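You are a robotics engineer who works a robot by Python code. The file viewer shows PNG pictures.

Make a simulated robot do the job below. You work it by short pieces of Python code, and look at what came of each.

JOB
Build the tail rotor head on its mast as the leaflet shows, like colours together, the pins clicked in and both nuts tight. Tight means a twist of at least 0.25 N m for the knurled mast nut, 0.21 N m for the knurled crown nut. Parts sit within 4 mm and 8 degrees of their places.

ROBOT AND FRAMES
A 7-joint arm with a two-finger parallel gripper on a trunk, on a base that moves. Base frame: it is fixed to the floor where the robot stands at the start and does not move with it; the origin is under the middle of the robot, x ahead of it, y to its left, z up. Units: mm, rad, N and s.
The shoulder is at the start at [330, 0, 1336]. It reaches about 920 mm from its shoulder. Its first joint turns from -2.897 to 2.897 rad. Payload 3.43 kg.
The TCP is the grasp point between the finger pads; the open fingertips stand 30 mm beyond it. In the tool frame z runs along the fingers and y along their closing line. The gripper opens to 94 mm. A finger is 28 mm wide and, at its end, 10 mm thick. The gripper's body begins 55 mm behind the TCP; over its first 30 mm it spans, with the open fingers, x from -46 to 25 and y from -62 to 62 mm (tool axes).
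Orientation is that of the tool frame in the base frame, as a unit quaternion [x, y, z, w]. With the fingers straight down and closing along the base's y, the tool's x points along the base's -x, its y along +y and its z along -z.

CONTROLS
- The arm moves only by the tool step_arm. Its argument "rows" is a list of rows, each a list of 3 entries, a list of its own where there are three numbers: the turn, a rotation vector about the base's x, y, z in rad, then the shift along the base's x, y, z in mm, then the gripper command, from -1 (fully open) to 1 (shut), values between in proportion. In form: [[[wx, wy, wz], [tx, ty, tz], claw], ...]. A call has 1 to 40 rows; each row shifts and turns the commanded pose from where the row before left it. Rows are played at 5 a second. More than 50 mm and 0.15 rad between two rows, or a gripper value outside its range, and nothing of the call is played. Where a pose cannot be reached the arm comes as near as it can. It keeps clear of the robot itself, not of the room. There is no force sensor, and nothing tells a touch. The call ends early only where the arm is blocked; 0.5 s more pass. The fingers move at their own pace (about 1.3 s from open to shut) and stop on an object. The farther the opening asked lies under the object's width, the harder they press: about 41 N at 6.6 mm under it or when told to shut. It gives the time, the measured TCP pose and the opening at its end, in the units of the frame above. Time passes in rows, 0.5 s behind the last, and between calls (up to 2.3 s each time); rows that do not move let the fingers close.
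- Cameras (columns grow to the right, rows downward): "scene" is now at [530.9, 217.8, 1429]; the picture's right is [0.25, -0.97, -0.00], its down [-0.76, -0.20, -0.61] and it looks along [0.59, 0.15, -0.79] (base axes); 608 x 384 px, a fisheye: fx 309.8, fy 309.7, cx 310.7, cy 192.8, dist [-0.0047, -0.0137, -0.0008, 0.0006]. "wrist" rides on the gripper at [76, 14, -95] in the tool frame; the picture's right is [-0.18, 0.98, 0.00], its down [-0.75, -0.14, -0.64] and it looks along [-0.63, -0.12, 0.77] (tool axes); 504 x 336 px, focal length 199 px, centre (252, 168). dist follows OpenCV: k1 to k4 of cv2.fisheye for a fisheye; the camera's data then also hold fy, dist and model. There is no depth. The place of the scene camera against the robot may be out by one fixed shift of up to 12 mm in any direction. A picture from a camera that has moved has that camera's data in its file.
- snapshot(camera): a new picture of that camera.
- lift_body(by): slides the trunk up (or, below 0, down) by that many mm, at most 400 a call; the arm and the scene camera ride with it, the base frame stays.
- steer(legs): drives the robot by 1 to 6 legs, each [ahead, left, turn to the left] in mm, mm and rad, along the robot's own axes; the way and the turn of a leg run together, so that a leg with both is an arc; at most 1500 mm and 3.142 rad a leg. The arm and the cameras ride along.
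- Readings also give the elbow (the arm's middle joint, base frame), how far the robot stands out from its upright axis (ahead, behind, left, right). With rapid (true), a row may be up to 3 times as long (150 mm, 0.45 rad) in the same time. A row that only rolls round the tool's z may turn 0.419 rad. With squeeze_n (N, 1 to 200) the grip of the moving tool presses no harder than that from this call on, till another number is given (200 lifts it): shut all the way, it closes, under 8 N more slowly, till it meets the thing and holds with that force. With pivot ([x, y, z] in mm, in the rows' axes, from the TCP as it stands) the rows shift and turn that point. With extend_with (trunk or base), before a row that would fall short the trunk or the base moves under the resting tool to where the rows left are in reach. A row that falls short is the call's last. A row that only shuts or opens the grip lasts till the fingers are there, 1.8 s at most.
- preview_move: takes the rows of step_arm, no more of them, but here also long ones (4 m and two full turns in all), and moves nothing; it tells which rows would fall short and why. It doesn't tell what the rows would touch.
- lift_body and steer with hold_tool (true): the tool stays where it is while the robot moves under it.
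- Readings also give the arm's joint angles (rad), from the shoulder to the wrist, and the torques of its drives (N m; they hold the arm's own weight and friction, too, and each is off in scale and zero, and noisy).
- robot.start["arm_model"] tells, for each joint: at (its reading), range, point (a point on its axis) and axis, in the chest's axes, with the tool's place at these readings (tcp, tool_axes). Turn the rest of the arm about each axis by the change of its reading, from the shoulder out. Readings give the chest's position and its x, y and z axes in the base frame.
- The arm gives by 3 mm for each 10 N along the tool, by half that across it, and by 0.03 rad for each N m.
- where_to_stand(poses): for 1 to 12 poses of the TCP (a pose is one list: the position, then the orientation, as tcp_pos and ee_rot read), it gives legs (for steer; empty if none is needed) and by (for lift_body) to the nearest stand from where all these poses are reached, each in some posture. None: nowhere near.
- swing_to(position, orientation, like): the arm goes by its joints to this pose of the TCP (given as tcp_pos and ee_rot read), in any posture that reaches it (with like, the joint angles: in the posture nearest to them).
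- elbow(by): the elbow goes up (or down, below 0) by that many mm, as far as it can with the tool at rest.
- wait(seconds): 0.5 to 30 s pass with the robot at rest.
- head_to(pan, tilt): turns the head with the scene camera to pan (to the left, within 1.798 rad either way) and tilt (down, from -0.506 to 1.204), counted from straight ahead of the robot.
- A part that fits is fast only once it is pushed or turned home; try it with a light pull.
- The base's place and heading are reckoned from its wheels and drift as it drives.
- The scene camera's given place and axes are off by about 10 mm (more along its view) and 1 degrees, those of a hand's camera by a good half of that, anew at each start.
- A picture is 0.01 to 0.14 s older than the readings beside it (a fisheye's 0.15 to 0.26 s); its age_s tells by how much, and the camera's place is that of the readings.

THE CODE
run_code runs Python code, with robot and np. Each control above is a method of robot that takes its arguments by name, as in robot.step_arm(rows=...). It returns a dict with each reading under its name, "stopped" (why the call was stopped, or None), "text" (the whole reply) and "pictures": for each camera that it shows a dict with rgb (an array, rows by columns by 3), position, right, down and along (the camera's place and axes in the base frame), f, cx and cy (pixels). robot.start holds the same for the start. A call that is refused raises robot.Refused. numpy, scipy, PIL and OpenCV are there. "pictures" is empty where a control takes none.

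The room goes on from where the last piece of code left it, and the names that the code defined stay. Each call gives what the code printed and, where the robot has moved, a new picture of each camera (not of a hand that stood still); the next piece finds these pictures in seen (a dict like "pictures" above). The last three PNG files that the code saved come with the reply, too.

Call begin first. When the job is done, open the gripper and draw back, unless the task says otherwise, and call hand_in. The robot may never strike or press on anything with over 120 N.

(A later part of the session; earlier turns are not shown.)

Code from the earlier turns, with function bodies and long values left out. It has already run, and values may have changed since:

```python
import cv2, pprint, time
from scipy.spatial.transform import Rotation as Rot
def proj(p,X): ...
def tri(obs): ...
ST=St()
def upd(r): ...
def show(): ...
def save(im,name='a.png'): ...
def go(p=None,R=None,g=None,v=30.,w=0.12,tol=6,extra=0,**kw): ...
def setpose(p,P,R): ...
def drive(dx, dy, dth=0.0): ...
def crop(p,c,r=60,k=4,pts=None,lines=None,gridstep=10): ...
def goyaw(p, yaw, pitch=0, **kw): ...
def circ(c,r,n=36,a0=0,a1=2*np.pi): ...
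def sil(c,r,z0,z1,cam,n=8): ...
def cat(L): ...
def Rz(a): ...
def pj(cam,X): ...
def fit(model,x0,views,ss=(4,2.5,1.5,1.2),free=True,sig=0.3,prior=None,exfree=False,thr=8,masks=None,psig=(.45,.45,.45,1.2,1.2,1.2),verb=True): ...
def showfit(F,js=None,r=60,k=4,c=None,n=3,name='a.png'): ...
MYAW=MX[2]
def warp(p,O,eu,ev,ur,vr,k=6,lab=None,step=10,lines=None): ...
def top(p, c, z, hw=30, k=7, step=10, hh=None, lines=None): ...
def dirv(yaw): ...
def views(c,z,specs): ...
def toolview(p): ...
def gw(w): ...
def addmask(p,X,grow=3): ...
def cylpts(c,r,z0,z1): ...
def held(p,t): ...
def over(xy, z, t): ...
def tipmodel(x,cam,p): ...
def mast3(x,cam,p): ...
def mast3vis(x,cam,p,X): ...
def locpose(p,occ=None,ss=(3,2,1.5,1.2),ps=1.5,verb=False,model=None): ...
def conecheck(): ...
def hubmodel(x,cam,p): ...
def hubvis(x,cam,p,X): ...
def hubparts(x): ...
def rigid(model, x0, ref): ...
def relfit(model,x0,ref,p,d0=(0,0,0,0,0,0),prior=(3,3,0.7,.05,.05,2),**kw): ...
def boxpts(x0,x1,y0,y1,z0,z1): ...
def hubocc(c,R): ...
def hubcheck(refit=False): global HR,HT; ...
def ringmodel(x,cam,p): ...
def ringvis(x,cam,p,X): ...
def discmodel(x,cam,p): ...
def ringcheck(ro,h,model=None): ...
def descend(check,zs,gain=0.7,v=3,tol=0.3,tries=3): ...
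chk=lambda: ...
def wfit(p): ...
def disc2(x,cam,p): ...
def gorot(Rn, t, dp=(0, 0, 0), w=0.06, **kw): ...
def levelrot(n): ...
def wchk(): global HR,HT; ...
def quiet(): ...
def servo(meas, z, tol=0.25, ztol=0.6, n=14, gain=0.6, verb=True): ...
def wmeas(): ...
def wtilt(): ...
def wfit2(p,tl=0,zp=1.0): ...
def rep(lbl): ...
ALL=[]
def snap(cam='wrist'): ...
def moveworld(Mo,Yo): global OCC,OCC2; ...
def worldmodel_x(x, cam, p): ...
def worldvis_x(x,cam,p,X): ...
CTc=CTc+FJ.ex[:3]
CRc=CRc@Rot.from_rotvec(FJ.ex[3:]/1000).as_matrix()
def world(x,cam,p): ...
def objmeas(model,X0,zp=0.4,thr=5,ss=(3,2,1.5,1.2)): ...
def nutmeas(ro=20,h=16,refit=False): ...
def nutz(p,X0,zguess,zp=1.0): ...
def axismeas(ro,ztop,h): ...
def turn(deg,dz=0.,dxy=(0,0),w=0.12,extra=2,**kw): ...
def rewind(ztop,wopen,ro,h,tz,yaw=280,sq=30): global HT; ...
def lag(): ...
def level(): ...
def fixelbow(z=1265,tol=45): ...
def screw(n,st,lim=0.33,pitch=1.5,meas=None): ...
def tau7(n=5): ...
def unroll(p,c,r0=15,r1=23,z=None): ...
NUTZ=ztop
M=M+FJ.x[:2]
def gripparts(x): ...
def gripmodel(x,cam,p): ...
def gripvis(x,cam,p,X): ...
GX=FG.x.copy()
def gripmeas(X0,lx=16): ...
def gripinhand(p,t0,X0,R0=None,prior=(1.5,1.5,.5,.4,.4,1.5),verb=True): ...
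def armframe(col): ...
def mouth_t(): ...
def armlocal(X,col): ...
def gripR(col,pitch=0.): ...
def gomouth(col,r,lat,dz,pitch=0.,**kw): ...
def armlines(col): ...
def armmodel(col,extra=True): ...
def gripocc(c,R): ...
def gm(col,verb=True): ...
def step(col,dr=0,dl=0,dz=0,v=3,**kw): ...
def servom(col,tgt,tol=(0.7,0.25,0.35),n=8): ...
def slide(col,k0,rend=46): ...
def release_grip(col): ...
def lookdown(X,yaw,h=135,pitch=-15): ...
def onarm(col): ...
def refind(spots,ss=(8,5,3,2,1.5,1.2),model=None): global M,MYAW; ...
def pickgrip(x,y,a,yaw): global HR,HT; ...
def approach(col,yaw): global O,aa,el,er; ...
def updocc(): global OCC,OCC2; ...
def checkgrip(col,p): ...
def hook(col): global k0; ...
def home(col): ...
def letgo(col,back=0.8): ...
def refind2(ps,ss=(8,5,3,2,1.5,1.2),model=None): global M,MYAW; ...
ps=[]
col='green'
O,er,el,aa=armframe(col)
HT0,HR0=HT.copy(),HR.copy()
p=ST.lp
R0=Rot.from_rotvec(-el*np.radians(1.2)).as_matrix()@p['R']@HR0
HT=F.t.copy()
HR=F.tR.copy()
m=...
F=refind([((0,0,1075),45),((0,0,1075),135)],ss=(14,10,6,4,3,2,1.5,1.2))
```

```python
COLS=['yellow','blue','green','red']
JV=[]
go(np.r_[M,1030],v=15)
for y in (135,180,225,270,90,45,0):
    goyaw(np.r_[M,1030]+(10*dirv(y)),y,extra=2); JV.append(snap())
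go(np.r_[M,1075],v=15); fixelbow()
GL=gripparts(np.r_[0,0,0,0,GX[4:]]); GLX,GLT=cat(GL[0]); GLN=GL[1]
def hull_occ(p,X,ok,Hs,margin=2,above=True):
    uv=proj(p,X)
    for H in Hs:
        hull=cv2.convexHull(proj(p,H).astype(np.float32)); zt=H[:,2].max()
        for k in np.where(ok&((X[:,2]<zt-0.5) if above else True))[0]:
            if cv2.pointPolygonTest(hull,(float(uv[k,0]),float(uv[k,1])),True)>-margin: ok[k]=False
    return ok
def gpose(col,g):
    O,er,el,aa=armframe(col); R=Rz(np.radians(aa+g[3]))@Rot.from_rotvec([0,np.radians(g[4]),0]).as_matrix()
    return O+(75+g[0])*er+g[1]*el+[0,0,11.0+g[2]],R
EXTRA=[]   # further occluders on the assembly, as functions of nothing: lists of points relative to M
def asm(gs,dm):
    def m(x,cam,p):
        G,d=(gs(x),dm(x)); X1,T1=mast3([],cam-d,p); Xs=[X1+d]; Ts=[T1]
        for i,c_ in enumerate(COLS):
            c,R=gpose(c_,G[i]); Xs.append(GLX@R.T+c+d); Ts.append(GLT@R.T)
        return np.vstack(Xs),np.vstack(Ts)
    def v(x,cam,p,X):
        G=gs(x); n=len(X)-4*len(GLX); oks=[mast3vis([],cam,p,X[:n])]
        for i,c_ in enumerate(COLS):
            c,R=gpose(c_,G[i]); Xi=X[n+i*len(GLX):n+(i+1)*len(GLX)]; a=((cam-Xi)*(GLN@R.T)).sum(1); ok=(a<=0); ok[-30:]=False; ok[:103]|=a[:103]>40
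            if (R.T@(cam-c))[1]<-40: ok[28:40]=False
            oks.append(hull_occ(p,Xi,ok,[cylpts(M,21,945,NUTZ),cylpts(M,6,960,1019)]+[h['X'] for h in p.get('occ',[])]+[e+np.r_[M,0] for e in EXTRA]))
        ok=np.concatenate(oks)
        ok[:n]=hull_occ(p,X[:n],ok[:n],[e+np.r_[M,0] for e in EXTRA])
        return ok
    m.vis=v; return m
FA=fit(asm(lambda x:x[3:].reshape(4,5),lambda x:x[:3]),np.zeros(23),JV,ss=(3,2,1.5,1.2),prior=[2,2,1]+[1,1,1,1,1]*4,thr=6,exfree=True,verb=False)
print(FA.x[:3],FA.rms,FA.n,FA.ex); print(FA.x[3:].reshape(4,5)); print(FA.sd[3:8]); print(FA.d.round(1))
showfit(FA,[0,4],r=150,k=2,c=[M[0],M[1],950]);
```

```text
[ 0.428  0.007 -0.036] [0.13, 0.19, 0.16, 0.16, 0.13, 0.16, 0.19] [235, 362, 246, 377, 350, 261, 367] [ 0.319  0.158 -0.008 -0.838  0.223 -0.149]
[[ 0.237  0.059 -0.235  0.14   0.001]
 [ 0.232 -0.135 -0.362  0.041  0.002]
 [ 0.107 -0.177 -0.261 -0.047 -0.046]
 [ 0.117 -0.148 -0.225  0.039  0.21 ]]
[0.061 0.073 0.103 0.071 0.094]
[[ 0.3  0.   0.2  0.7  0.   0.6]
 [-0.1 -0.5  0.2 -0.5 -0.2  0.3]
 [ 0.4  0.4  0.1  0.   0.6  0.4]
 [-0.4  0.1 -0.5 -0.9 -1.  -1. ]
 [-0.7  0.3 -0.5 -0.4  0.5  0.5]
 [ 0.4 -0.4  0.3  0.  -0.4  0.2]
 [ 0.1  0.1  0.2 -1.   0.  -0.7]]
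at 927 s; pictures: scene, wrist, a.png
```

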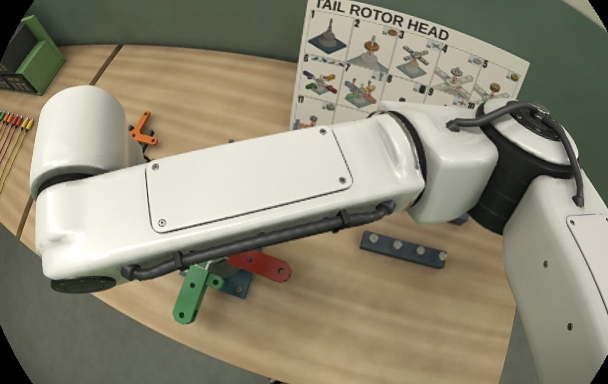

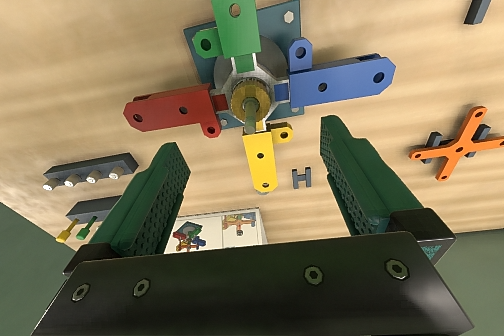

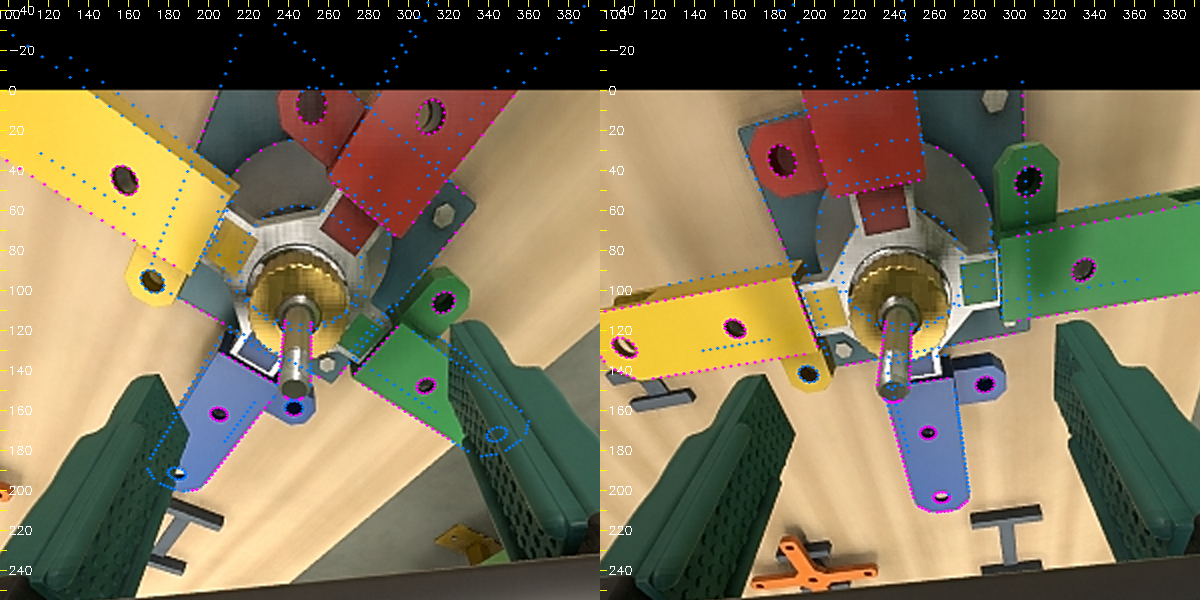

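```python
show()
Mo,Yo=M.copy(),MYAW; M=M+FA.x[:2]; moveworld(Mo,Yo); GS=FA.x[3:].reshape(4,5).copy(); updocc()
world2=asm(lambda x:GS,lambda x:np.zeros(3))
goyaw([285,420,1060],30); goyaw([280,300,1010],0,extra=2); fixelbow(); p=snap(); show()
save(np.hstack([top(p,[330,300],905,90,3,20,hh=140),top(p,[330,300],945,90,3,20,hh=140)]))
```

```text
p [ 180.9  622.4 1075.2] yaw -0.2 z-axis [-0.002  0.004 -1.   ] w 93.5 q [-0.15  1.13 -1.61  2.07  1.17 -1.74  2.19] t 926.7
p [ 277.6  301.2 1008.5] yaw -0.3 z-axis [ 0.004  0.002 -1.   ] w 93.5 q [ 0.91  1.17 -2.06  2.41  0.94 -1.57  1.61] t 930.1
at 930 s; pictures: scene, wrist, a.png
```

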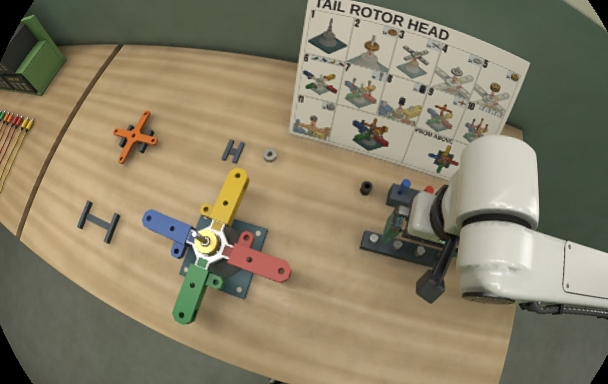

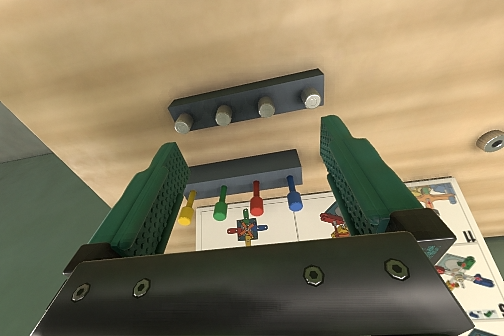

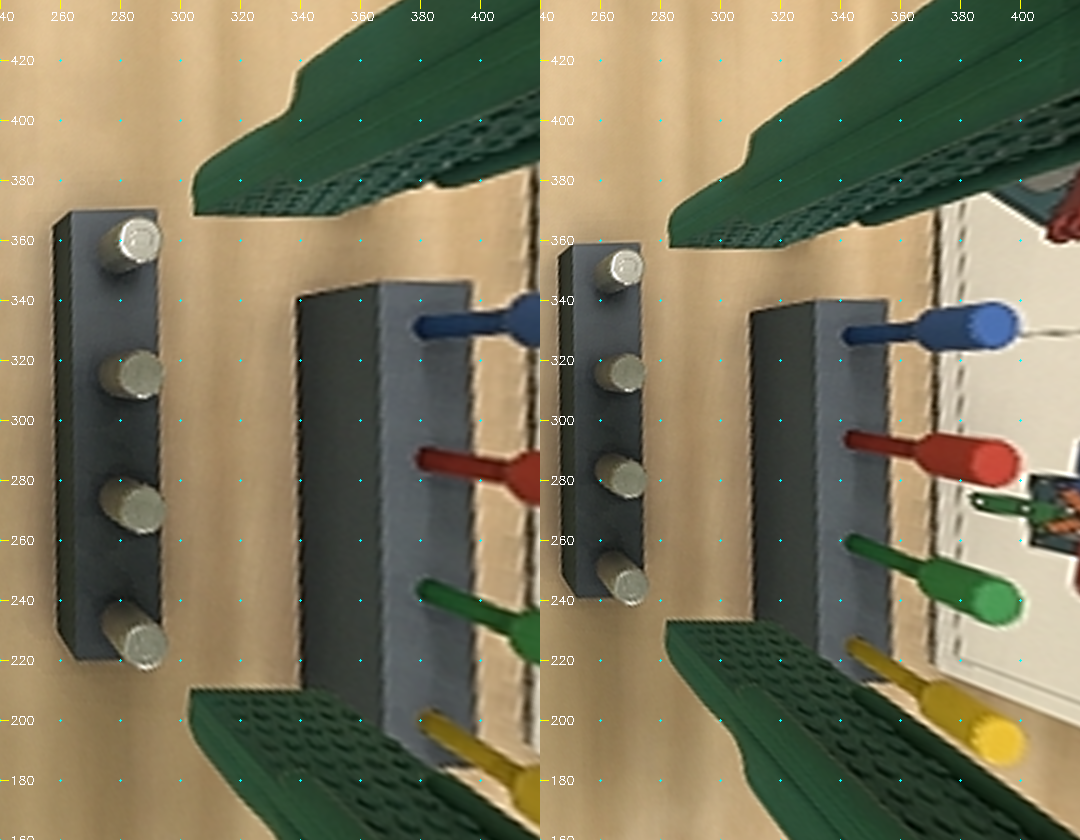

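```python
go([289,315,975],g=gw(60))
PV=views([289,315],960,[(0,0,0),(-60,0,0),(90,0,0),(180,0,0)])
fixelbow()
def pinsmodel(x,cam,p):
    zt,rt,r=x[8:11]; L=[]
    for i in range(4):
        c=x[2*i:2*i+2]; a=np.arctan2(c[1]-cam[1],c[0]-cam[0])
        L.append(circ([c[0],c[1],zt],rt,12,a-1.3,a+1.3)); L+=sil(c,r,zt-14,zt-3,cam,5)
    return cat(L)
print([tri([(PV[0],*proj(PV[0],[289,315,900])),(PV[2],*proj(PV[2],[289,315,900]))])[0]])
save(np.hstack([top(q,[289,292],900,25,4,10,hh=90) for q in PV]))
```

```text
elbow 1347.7 -> 1269.8
[array([289., 315., 900.])]
at 944 s; pictures: scene, wrist, a.png
```

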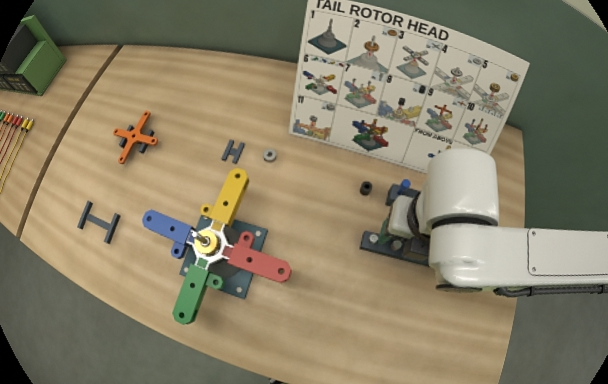

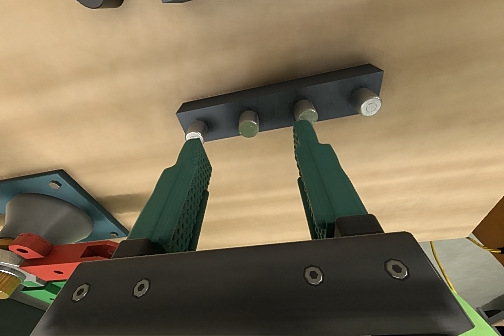

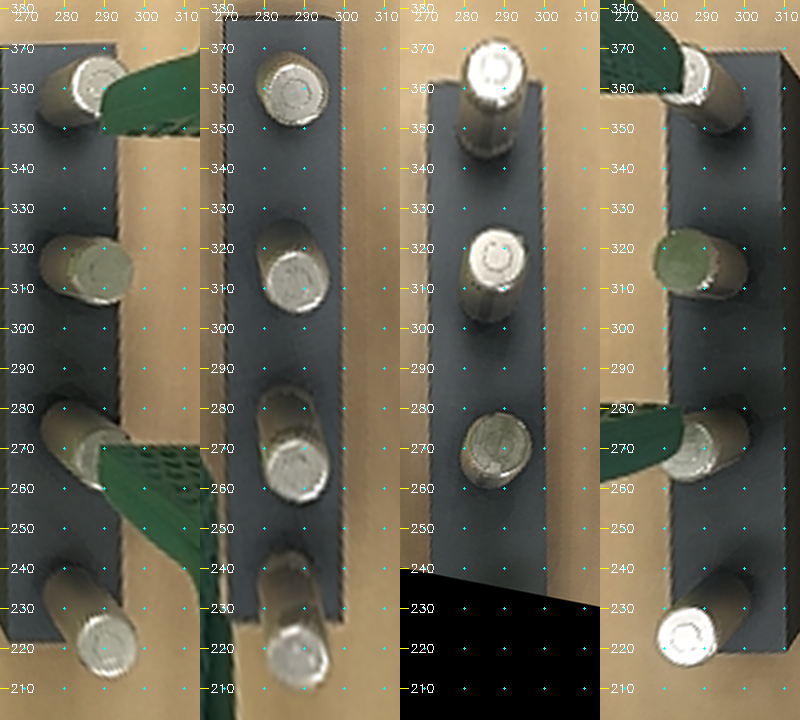

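```python
def head(c,zt,r,h,cam):
    a=np.arctan2(c[1]-cam[1],c[0]-cam[0])
    return [circ([c[0],c[1],zt-0.4],r-0.3,14,a-1.4,a+1.4)]+sil(c,r,zt-h+3,zt-3,cam,6)+[circ([c[0],c[1],zt-h],r,8,a+np.pi-1.1,a+np.pi+1.1)]
def pinsmodel(x,cam,p):
    zt,r,h=x[8:11]; L=[]
    for i in range(4): L+=head(x[2*i:2*i+2],zt,r,h,cam)
    return cat(L)
FP=fit(pinsmodel,[287,359,287,314,287,269,287,224,904.5,7.4,20],PV+[p],ss=(3,2,1.5,1.2),thr=5); PX=FP.x.copy(); print(FP.d.round(1))
showfit(FP,[0,1,2,3],r=50,k=4,c=[287,314,895],n=4);
```

```text
x [286.88 360.14 287.3  315.01 287.63 269.95 288.18 224.81 904.86   7.95  17.37] sd [0.23 0.25 0.22 0.21 0.23 0.25 0.23 0.33 0.46 0.04 0.17] rms [0.18, 0.31, 0.35, 0.23, 0.26] n [98, 121, 91, 100, 123]
[[ 0.1  0.3  0.1  0.4 -0.1 -0.7]
 [ 0.1  0.3 -0.7  0.2 -0.1  1.6]
 [-0.2  0.2  0.5  0.2  0.1 -0.2]
 [-0.1 -0.9  0.2 -0.8  0.1 -0.1]
 [ 0.1  0.1 -0.1  0.5 -0.1 -0.6]]
at 944 s; pictures: a.png
```

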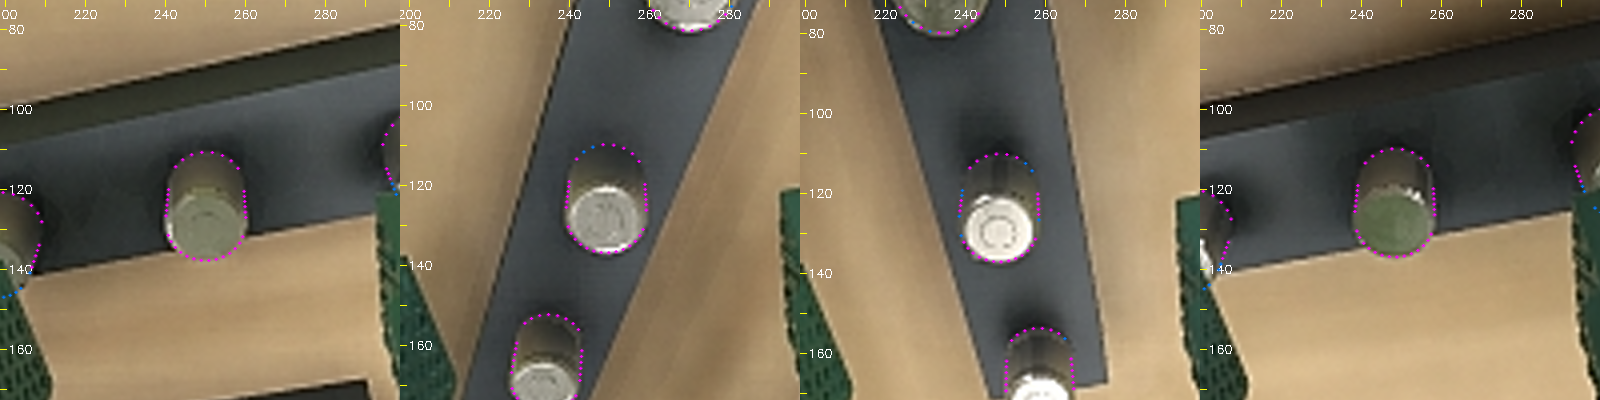

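```python
def headmodel(x,cam,p): return cat(head(x[:2],x[2],x[3],x[4],cam))
def pickpin(i,yaw=90,tz=14.5,w=36):
    X=np.r_[PX[2*i:2*i+2],PX[8:11]]
    goyaw(np.r_[X[:2],max(ST.cp[2],965)],yaw,g=gw(w)); fixelbow(); go(np.r_[X[:2],950],v=12,extra=1)
    # the whole row of heads is the landmark
    def f():
        p=snap(); ST.lp=p; idx=[j for j in range(4) if j in LEFT]
        def m(x,cam,p):
            L=[]
            for j in idx: L+=head(PX[2*j:2*j+2]+x[:2],PX[8]+x[2],PX[9],PX[10],cam)
            return cat(L)
        F=fit(m,[0,0,0],[p],free=False,prior=[3,3,.5],thr=5,ss=(3,2,1.5,1.2),verb=False); ST.lF=F
        c=X[:3]+F.x; ST.lt=p['R'].T@(c-p['P']); return (c-p['P'])[:2],p['P'][2]-c[2]
    servo(f,42,tol=0.6,ztol=2,n=3); d,z=servo(f,tz,tol=0.4,ztol=0.6,n=6); print(ST.lt,ST.lF.rms,ST.lF.n)
    if np.linalg.norm(d)>1.2: raise RuntimeError('off')
    t0=ST.lt.copy(); go(g=1.0,squeeze_n=40,extra=2); print('w',ST.w)
    go(ST.cp+[0,0,34],v=4,extra=1); go(ST.cp+[0,0,20],v=10,extra=1); LEFT.remove(i); return t0
LEFT=[0,1,2,3]
t0=pickpin(0); p=snap(); show()
tv=toolview(p)
save(np.hstack([crop(p,(245,135),45,8),warp(tv,[0,0,0],[0,1,0],[0,0,-1],(-20,20),(-72,0),10,step=5)]))
```

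```text
elbow 1144.8 -> 1255.3
servo 1 need [ 0.29 -0.07] z 43.28 P-cmd [-0.6 -0.3  0.1]
servo 3 need [ 0.07 -0.1 ] z 14.92 P-cmd [-1.7  0.2  0.2]
[ 0.061 -0.129 14.921] [0.22] [67]
w 14.4
p [287.  360.6 973.5] yaw 90.2 z-axis [-0.005 -0.002 -1.   ] w 14.4 q [ 0.65  1.24 -2.12  2.26  0.96 -1.4   0.19] t 957.5
at 958 s; pictures: scene, wrist, a.png
```

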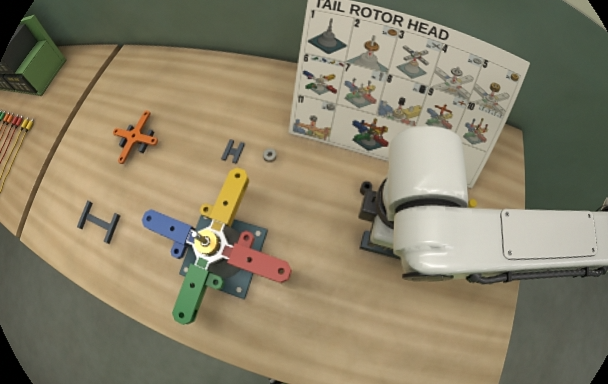

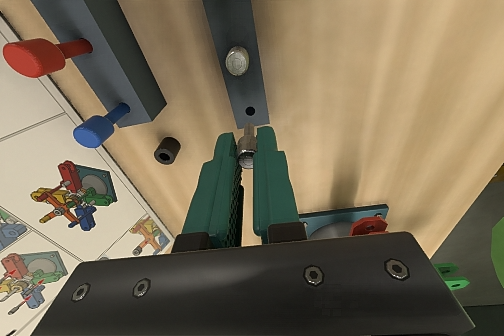

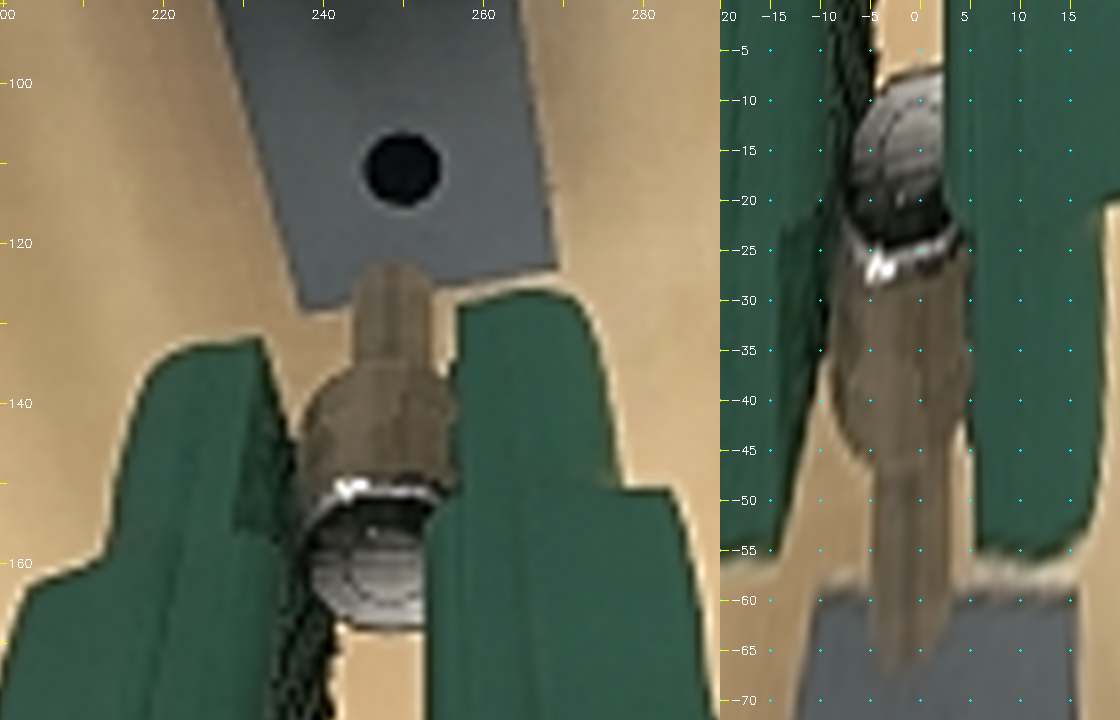

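```python
def tview(p):
    q={k:v for k,v in p.items() if k not in ('mask','occ')}; return setpose(q,np.zeros(3),np.eye(3))
def tmask(w):
    m=np.full((336,504),255,np.uint8); cam=(CTc,CRc)
    for sg in (1,-1):
        for (z0,z1,y0,y1) in [(0,29.5,0.8,11),(-55,5,-2.5,15)]:
            X=np.array([[x,sg*(w/2+y)-0.3,z] for x in (-14,14) for y in (y0,y1) for z in (z0,z1)],float)
            cv2.fillConvexPoly(m,cv2.convexHull(np.round(pj(cam,X)).astype(np.int32)),0)
    return cv2.erode(m,np.ones((3,3),np.uint8))
def rodmodel(rh,hh,rs,z0,z1):
    # tool frame; x: x0,y0 at head top, ztop, dx/dz, dy/dz (deg), length, tip radius
    def m(x,cam,p):
        L=[circ([0,0,0.4],rh-0.3,10,np.pi-1.0,np.pi+1.0),circ([0,0,hh-0.3],rh,10,-0.9,1.2)]+sil([0,0],rs,z0,z1,cam-[x[0],x[1],0],10)+[circ([0,0,x[5]],x[6],6,-0.6,1.0)]
        X,T=cat(L); R=Rot.from_rotvec(np.radians([-x[4],x[3],0])).as_matrix()
        return X@R.T+x[:3],T@R.T
    return m
PINM=rodmodel(8,18,4,33,44)
def rodfit(p,x0,model,prior,verb=True):
    q=tview(p); F=fit(model,x0,[q],free=False,prior=prior,thr=4,ss=(2.5,1.5,1.2),masks=[tmask(p['w'])],verb=verb)
    x=F.x; R=Rot.from_rotvec(np.radians([-x[4],x[3],0])).as_matrix(); F.ax=R[:,2]; F.tip=x[:3]+x[5]*F.ax
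    if verb: print('tip in tool',F.tip)
    return F
F=rodfit(p,[t0[0],-0.6,t0[2],0,0,47.5,2.6],PINM,[.4,1,.4,.5,1,2,.2]); RX=F.x.copy(); HT=F.tip.copy()
def pinhole(col):
    c,R=gpose(col,GS[COLS.index(col)]); return c
def rodocc(p,x,rh,hh):
    R=Rot.from_rotvec(np.radians([-x[4],x[3],0])).as_matrix()
    return [(cylpts([0,0],r_,a,b)@R.T+x[:3])@p['R'].T+p['P'] for r_,a,b in [(rh,0,hh),(4.2,hh,x[5])]]
def tipmeas(target,rh=8,hh=18):
    def f():
        p=snap(); Hs=rodocc(p,RX,rh,hh)
        for H in Hs: addmask(p,H,2)
        F=locpose(p,model=world2); ST.lp=p; ST.lF=F; t=held(p,HT); ST.k=p['P']-ST.cp
        return target()[:2]-t[:2],t[2]-target()[2]
    return f
col='red'; tm=tipmeas(lambda:pinhole(col))
go(ST.cp+[0,0,70],v=20); goyaw(np.r_[pinhole(col)[:2],1045],90); fixelbow()
servo(tm,20,tol=0.8,ztol=2,n=3); d,z=servo(tm,2.5,tol=0.25,ztol=0.7,n=8); print(ST.lF.rms,ST.lF.n)
F2=rodfit(ST.lp,RX,PINM,[.4,1,.4,1,1,.01,.01])
save(np.hstack([showfit(ST.lF,r=140,k=2,c=pinhole(col),name=None),showfit(F2,r=35,k=8,name=None)]))
```

```text
x [ 0.18 -0.56 15.11 -0.13 -0.4  46.26  2.58] sd [0.23 0.31 0.32 0.46 0.47 0.79 0.2 ] rms [0.19] n [38]
tip in tool [ 0.072 -0.886 61.371]
servo 1 need [0.11 0.37] z 21.45 P-cmd [-1.7 -1.2  0.7]
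servo 8 need [0.38 0.67] z 2.11 P-cmd [-1.8 -2.3  0.1]
[0.18] [210]
x [ 0.22 -0.45 15.21 -0.28 -0.48 46.26  2.58] sd [0.25 0.34 0.32 0.36 0.51 0.01 0.01] rms [0.19] n [36]
tip in tool [-0.006 -0.839 61.461]
at 967 s; pictures: scene, wrist, a.png
```

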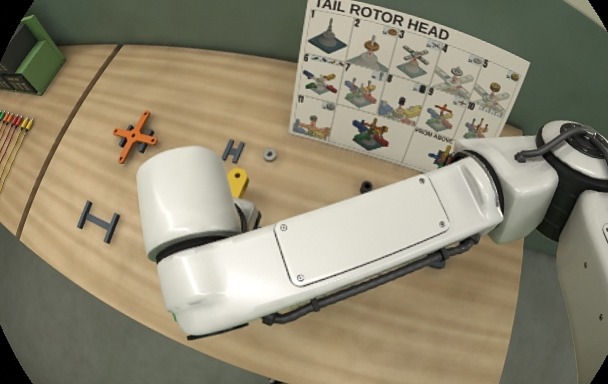

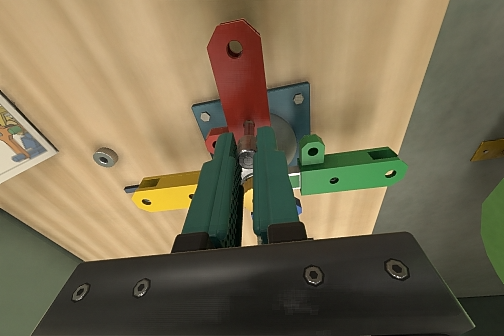

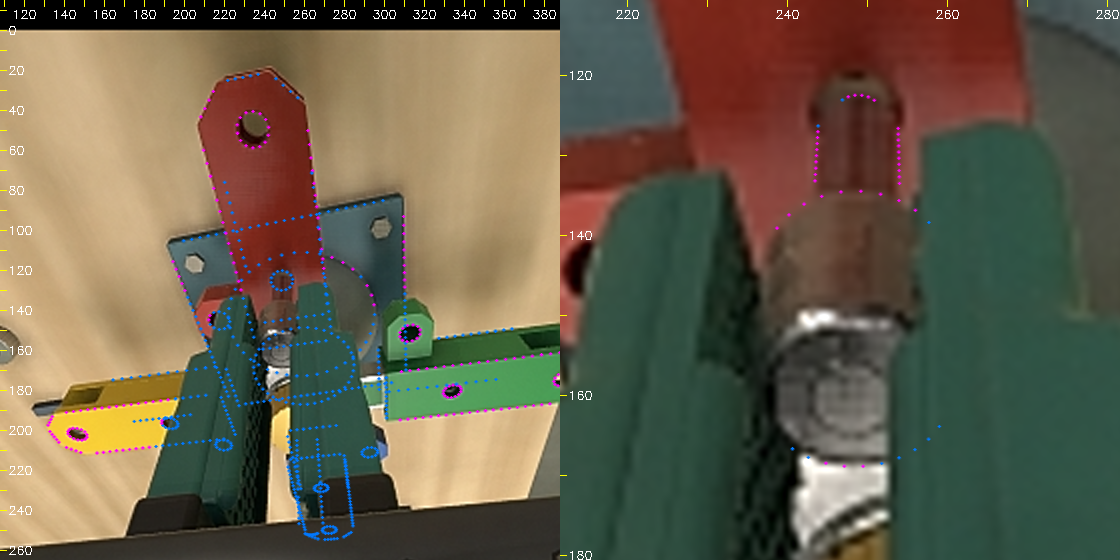

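```python
def feed(tm,zend,stp=2.0,lim=2.5,k0=None,corr=0.4,nmax=30,verb=True,zc=-3):
    d,z=tm(); k0=ST.k.copy() if k0 is None else k0
    for i in range(nmax):
        if z<=zend+0.3: break
        s_=min(stp,max(z-zend,0.8))
        go(ST.cp+np.r_[d*(corr if z>zc else 0.15),-s_],v=2,extra=1,tol=20); d,z=tm()
        if verb: print('z %.2f'%z,d.round(2),'held back',(ST.k-k0).round(1),ST.tau[[1,3]],ST.lF.rms)
        if ST.k[2]-k0[2]>lim: return False,z,k0
    return True,z,k0
ok,z,k0=feed(tm,-5,1.5)
if ok: ok,z,k0=feed(tm,-28.5,3,k0=k0)
```

```text
z 1.50 [ 0.24 -0.35] held back [-0.   0.7  0.9] [17.88  3.69] [0.15]
z -0.26 [-0.12 -0.04] held back [0.3 0.6 0.6] [18.62  3.8 ] [0.16]
z -1.79 [-0.24 -0.12] held back [0.4 0.7 0.6] [18.37  3.41] [0.17]
z -3.76 [ 0.14 -0.03] held back [0.1 0.6 0.1] [17.47  3.48] [0.18]
z -4.30 [-0.16 -0.11] held back [0.4 0.7 0.8] [17.95  3.73] [0.17]
z -5.15 [-0.28 -0.22] held back [0.6 0.8 0.8] [18.54  3.11] [0.18]
z -7.46 [-0.03  0.02] held back [0.4 0.7 1.5] [17.71  2.65] [0.18]
z -9.95 [-0.19  0.2 ] held back [0.5 0.5 2. ] [17.14  3.26] [0.18]
z -13.27 [-0.2   0.17] held back [0.5 0.4 1.7] [16.95  2.72] [0.2]
z -15.84 [-0.12  0.17] held back [0.4 0.6 2.1] [18.1   3.58] [0.18]
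z -17.66 [-0.14  0.2 ] held back [0.5 0.5 3.3] [17.24  2.82] [0.18]
at 974 s; pictures: scene, wrist
```

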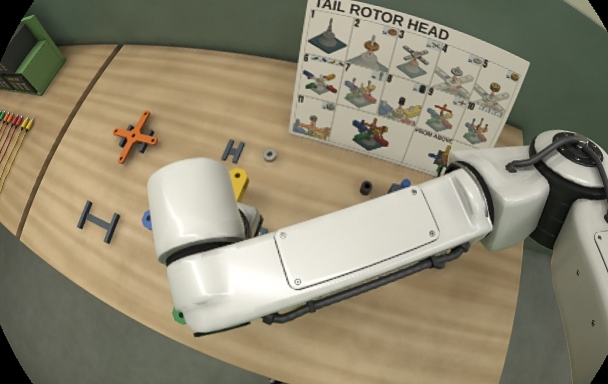

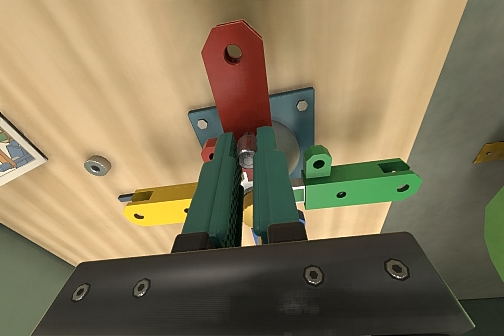

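```python
ok,z,k0=feed(tm,-28.5,1.5,lim=6.5,k0=k0)
F2=rodfit(ST.lp,RX,PINM,[.4,1,1,1,1,.01,.01]); showfit(F2,r=35,k=8);
```

```text
z -18.54 [-0.15  0.22] held back [0.5 0.7 3.9] [16.34  2.19] [0.19]
z -19.24 [-0.14  0.22] held back [0.6 0.5 4.7] [16.68  1.72] [0.2]
z -21.51 [-0.13  0.19] held back [0.6 0.4 3.9] [15.88  1.76] [0.18]
z -22.88 [-0.14  0.11] held back [0.6 0.4 4. ] [16.49  2.03] [0.21]
z -24.25 [-0.17  0.09] held back [0.7 0.4 4.2] [16.27  2.13] [0.19]
z -25.90 [-0.14  0.06] held back [0.7 0.4 4. ] [15.82  2.43] [0.19]
z -27.54 [-0.14  0.05] held back [0.7 0.4 3.9] [15.92  1.49] [0.22]
z -28.02 [-0.15  0.04] held back [0.7 0.4 4.4] [15.52  0.75] [0.19]
z -28.05 [-0.16  0.05] held back [0.7 0.4 5.1] [16.47  1.  ] [0.19]
z -28.06 [-0.17  0.02] held back [0.7 0.4 5.9] [15.6   0.82] [0.21]
z -28.09 [-0.17  0.03] held back [0.8 0.4 6.7] [15.56  0.35] [0.17]
x [ 0.21 -0.44 15.36 -0.16 -0.39 46.26  2.58] sd [0.33 0.35 0.64 0.93 0.97 0.01 0.01] rms [0.15] n [11]
tip in tool [ 0.08  -0.756 61.621]
at 980 s; pictures: scene, wrist, a.png
```

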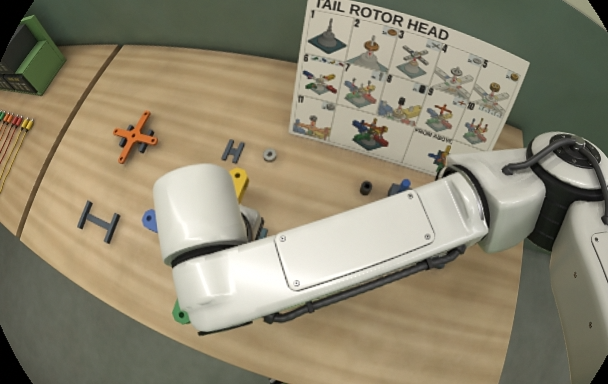

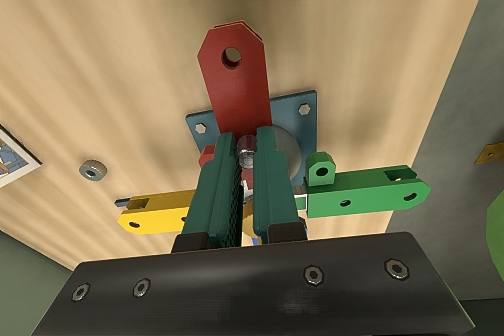

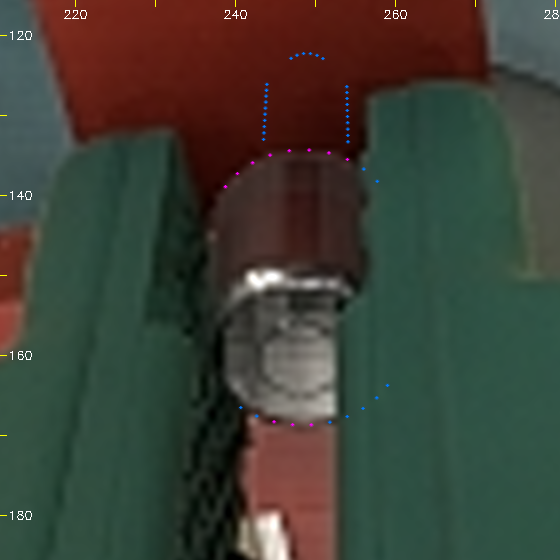

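```python
def pulltest(tm,k0,pull=2.0,push=6.5):
    d,z0=tm(); hb=ST.k[2]-k0[2]
    go(ST.cp+[0,0,hb+pull],v=2,extra=2,tol=20); d,z=tm(); print('pull: z %.2f -> %.2f'%(z0,z),'held back',(ST.k-k0).round(1),ST.tau[[1,3]])
    go(ST.cp+[0,0,-pull-push],v=2,extra=2,tol=20); d,z=tm(); print('push: z %.2f'%z,'held back',(ST.k-k0).round(1),ST.tau[[1,3]])
    go(ST.cp+[0,0,ST.k[2]-k0[2]-1.5],v=2,extra=1,tol=20); return z
k0b=k0+[0,0,0.6]
pulltest(tm,k0b)
go(g=gw(36),extra=3,tol=20); go(ST.cp+[0,0,35],v=8,extra=1,tol=20); p=snap(); F0=locpose(p,model=world2)
def headz(p,c,zt,r=8,h=18):
    F=fit(headmodel,[c[0],c[1],zt,r,h],[p],free=False,prior=[.2,.2,2,.01,.01],thr=5,ss=(2.5,1.5,1.2),verb=False); print('head top above seat %.2f'%(F.x[2]-c[2]),F.rms,F.n); return F
F=headz(p,pinhole(col),pinhole(col)[2]+18); showfit(F,r=40,k=8)
EXTRA.append(cylpts(pinhole(col)[:2]-M,8,950,969))
```

```text
pull: z -28.10 -> -27.23 held back [ 0.9  0.3 -1.1] [18.31  4.33]
push: z -28.03 held back [0.9 0.5 6.6] [15.01  0.06]
head top above seat 16.56 [0.33] [32]
at 987 s; pictures: scene, wrist, a.png
```

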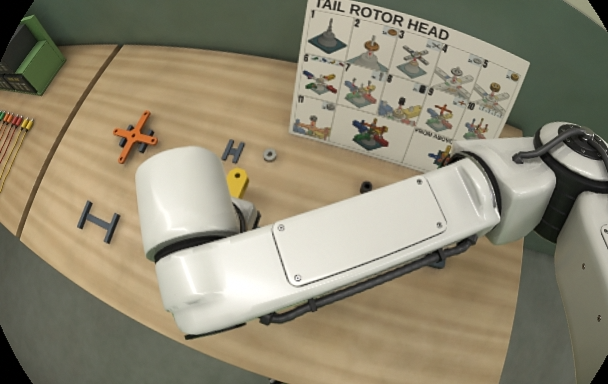

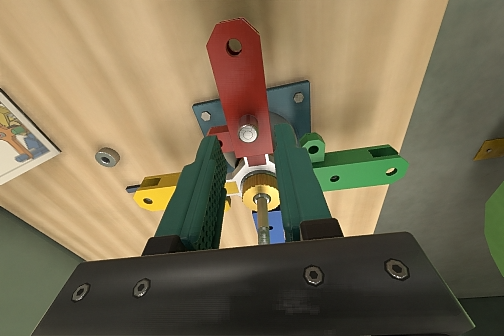

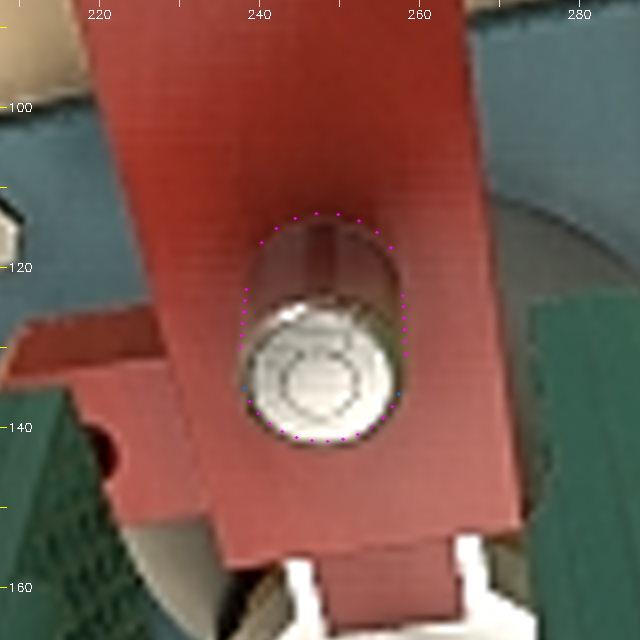

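```python
def dopin(i,c_,yaw):
    global col,RX,HT,tm,k0
    col=c_
    go([ST.cp[0],ST.cp[1],1075],v=15); goyaw([285,420,1075],90)
    t0=pickpin(i); p=snap()
    F=rodfit(p,[t0[0],-0.6,t0[2],0,0,46.26,2.58],PINM,[.4,1,.4,.7,1,.01,.01]); RX=F.x.copy(); HT=F.tip.copy()
    if F.n[0]<25: raise RuntimeError('pin not seen')
    tm=tipmeas(lambda:pinhole(col))
    go([ST.cp[0],ST.cp[1],1100],v=25); goyaw(np.r_[pinhole(col)[:2],1100],yaw); fixelbow(); go(np.r_[pinhole(col)[:2],1045],v=15,extra=1)
    servo(tm,20,tol=0.8,ztol=2,n=3)
    F=rodfit(ST.lp,RX,PINM,[.4,1,1,1,1,.01,.01])
    if np.linalg.norm(F.tip-HT)>0.6: raise RuntimeError('pin moved in hand')
    d,z=servo(tm,2.5,tol=0.35,ztol=0.9,n=6,gain=0.5); print(ST.lF.rms,ST.lF.n)
    ok,z,k0=feed(tm,-5,1.5)
    if not ok: raise RuntimeError('caught at the mouth')
    k0=(k0+ST.k)/2
    ok,z,k0=feed(tm,-25,3,lim=6,k0=k0)
    if not ok: raise RuntimeError('stuck')
    ok,z,k0=feed(tm,-29,1.5,lim=6.5,k0=k0)
    if z>-27.4: raise RuntimeError('not home')
    pulltest(tm,k0)
    go(g=gw(36),extra=3,tol=20); go(ST.cp+[0,0,35],v=8,extra=1,tol=20); p=snap(); F0=locpose(p,model=world2)
    F=headz(p,pinhole(col),pinhole(col)[2]+18); showfit(F,r=40,k=8)
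    EXTRA.append(cylpts(pinhole(col)[:2]-M,8,950,969))
dopin(1,'green',0)
```

```text
elbow 1311.6 -> 1274.8
servo 3 need [ 0.3  -0.44] z 41.2 P-cmd [ 1.1  3.4 -0.5]
servo 2 need [-0.05  0.24] z 14.92 P-cmd [0.9 2.  0.3]
[-0.264  0.004 14.924] [0.26] [65]
w 14.2
x [-0.6  -0.7  14.6  -0.22  0.5  46.26  2.58] sd [0.25 0.37 0.34 0.37 0.54 0.01 0.01] rms [0.25] n [36]
tip in tool [-0.777 -0.3   60.859]
servo 2 need [-0.17 -0.11] z 20.07 P-cmd [0.8 3.3 0.3]
x [-0.63 -0.57 14.41 -0.04  0.39 46.26  2.58] sd [0.32 0.33 0.47 0.35 0.46 0.01 0.01] rms [0.18] n [31]
tip in tool [-0.662 -0.255 60.671]
servo 6 need [-0.34  0.35] z 2.93 P-cmd [0.8 2.8 0.4]
[0.2] [201]
z 1.08 [ 0.22 -0.41] held back [-0.5  0.6 -0.3] [18.62  4.18] [0.19]
z -0.10 [ 0.23 -0.13] held back [-0.6  0.5 -0. ] [18.79  3.41] [0.22]
z -2.13 [ 0.23 -0.24] held back [-0.7  0.7 -0.6] [19.04  3.7 ] [0.21]
z -3.51 [-0.33  0.2 ] held back [-0.2  0.3 -0.4] [19.3   3.56] [0.22]
z -4.85 [-0.32  0.05] held back [-0.2  0.5 -0.3] [18.89  3.73] [0.2]
z -7.63 [-0.35 -0.12] held back [0.1 0.4 0.1] [18.76  3.04] [0.23]
z -9.98 [-0.11 -0.11] held back [-0.1  0.4  0.7] [18.6   2.81] [0.21]
z -13.00 [-0.11 -0.18] held back [-0.1  0.5  0.7] [18.22  2.67] [0.22]
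z -15.78 [-0.07 -0.12] held back [-0.1  0.3  0.9] [18.25  2.7 ] [0.23]
z -17.55 [-0.05 -0.17] held back [-0.1  0.6  2.2] [18.38  2.5 ] [0.19]
z -19.29 [-0.12 -0.14] held back [-0.1  0.6  3.4] [16.77  2.16] [0.25]
z -22.75 [-0.2  -0.12] held back [-0.2  0.5  3. ] [16.28  2.38] [0.22]
z -24.17 [-0.04 -0.15] held back [-0.1  0.6  3.8] [17.51  1.75] [0.24]
z -25.40 [-0.04 -0.17] held back [-0.1  0.6  3.4] [17.18  1.56] [0.22]
z -26.54 [ 0.02 -0.17] held back [-0.2  0.7  3.7] [17.06  2.13] [0.21]
z -27.90 [ 0.07 -0.17] held back [-0.2  0.7  3.9] [16.57  1.39] [0.24]
z -28.19 [ 0.02 -0.2 ] held back [-0.2  0.7  4.7] [16.6   1.58] [0.24]
z -28.27 [-0.02 -0.18] held back [-0.2  0.7  5.4] [16.2   0.55] [0.24]
z -28.24 [ 0.02 -0.18] held back [-0.2  0.7  6.3] [15.71 -0.29] [0.21]
z -28.24 [ 0.02 -0.19] held back [-0.2  0.8  7.1] [15.28 -0.19] [0.21]
pull: z -28.24 -> -27.33 held back [-0.3  0.9 -1.1] [20.21  3.79]
push: z -28.25 held back [-0.2  0.8  6.5] [16.7   0.21]
head top above seat 18.12 [0.23] [32]
at 1036 s; pictures: scene, wrist, a.png
```

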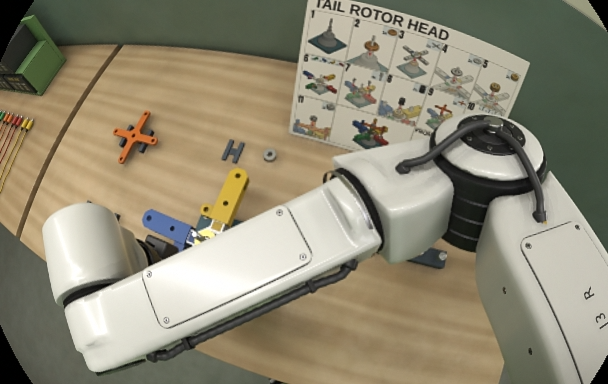

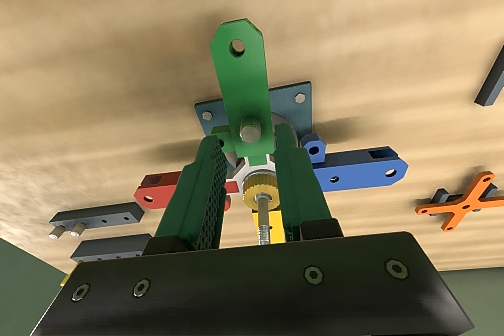

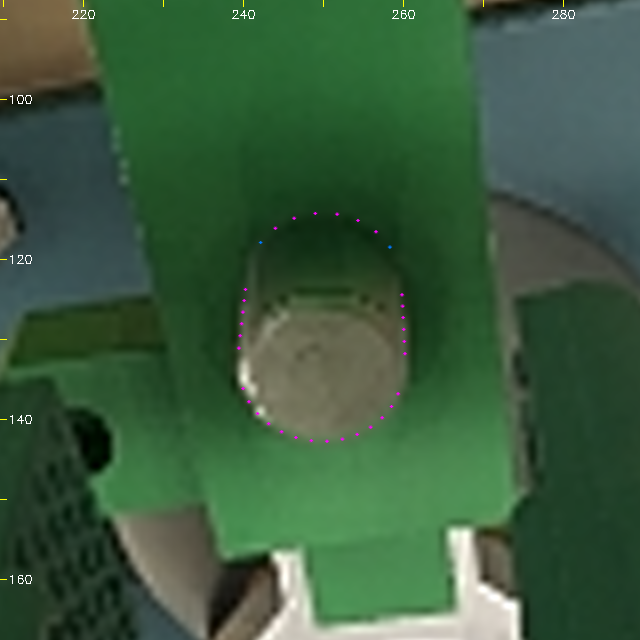

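```python
dopin(2,'yellow',180)
```

```text
elbow 1382.1 -> 1271.8
servo 1 need [ 0.23 -0.15] z 42.61 P-cmd [ 0.1  0.7 -0.2]
servo 5 need [0.32 0.07] z 14.62 P-cmd [-1.   0.7 -0.3]
[-0.065 -0.341 14.615] [0.35] [59]
w 14.2
x [-0.16 -0.13 14.61 -0.4  -0.17 46.26  2.58] sd [0.25 0.36 0.33 0.45 0.52 0.01 0.01] rms [0.18] n [34]
tip in tool [-0.478 -0.272 60.864]
elbow 1319.5 -> 1273.0
servo 2 need [-0.22 -0.29] z 21.45 P-cmd [ 1.6 -0.6  0.6]
x [-0.38 -0.5  14.02 -0.19  0.14 46.26  2.58] sd [0.32 0.31 0.47 0.32 0.45 0.01 0.01] rms [0.15] n [36]
tip in tool [-0.537 -0.387 60.282]
servo 4 need [-0.21 -0.26] z 2.9 P-cmd [ 1.5 -0.1  1. ]
[0.26] [184]
z 1.23 [ 0.11 -0.15] held back [-0.2  0.  -0.2] [21.4   2.94] [0.25]
z -0.28 [-0.35  0.72] held back [ 0.2 -0.8 -0.2] [21.11  3.68] [0.26]
z -1.97 [-0.41 -0.35] held back [ 0.5  0.  -0.4] [21.28  3.31] [0.25]
z -3.06 [ 0.17 -0.14] held back [ 0.  -0.1  0. ] [21.14  3.19] [0.26]
z -4.96 [ 0.35 -0.04] held back [-0.2 -0.2 -0.4] [21.53  3.34] [0.23]
z -7.85 [ 0.47 -0.08] held back [-0.3 -0.  -0.1] [21.18  3.39] [0.27]
z -10.05 [ 0.06 -0.  ] held back [-0.2 -0.1  0.7] [20.06  3.56] [0.27]
z -13.02 [0.06 0.  ] held back [ 0.1 -0.1  0.8] [20.22  2.88] [0.27]
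z -15.51 [0.04 0.06] held back [-0.1 -0.2  1.3] [19.61  4.02] [0.24]
z -17.86 [0.07 0.09] held back [-0.2 -0.2  1.9] [19.02  3.56] [0.29]
z -19.41 [ 0.08 -0.01] held back [-0.2 -0.2  3.4] [17.76  2.6 ] [0.24]
z -22.68 [0.13 0.01] held back [-0.3 -0.2  3.1] [18.03  3.13] [0.27]
z -25.19 [0.12 0.01] held back [-0.1 -0.1  2.9] [19.56  2.23] [0.28]
z -26.76 [0.1  0.06] held back [-0.3 -0.3  2.8] [18.1  2.2] [0.27]
z -28.23 [0.16 0.03] held back [-0.2 -0.2  2.9] [18.56  2.33] [0.28]
z -28.81 [0.12 0.02] held back [-0.2 -0.2  3.1] [18.28  1.52] [0.27]
pull: z -28.81 -> -28.32 held back [-0.4 -0.4 -1.5] [21.38  4.61]
push: z -28.92 held back [-0.2 -0.2  6.4] [17.17  0.37]
head top above seat 17.74 [0.17] [33]
at 1085 s; pictures: scene, wrist, a.png
```

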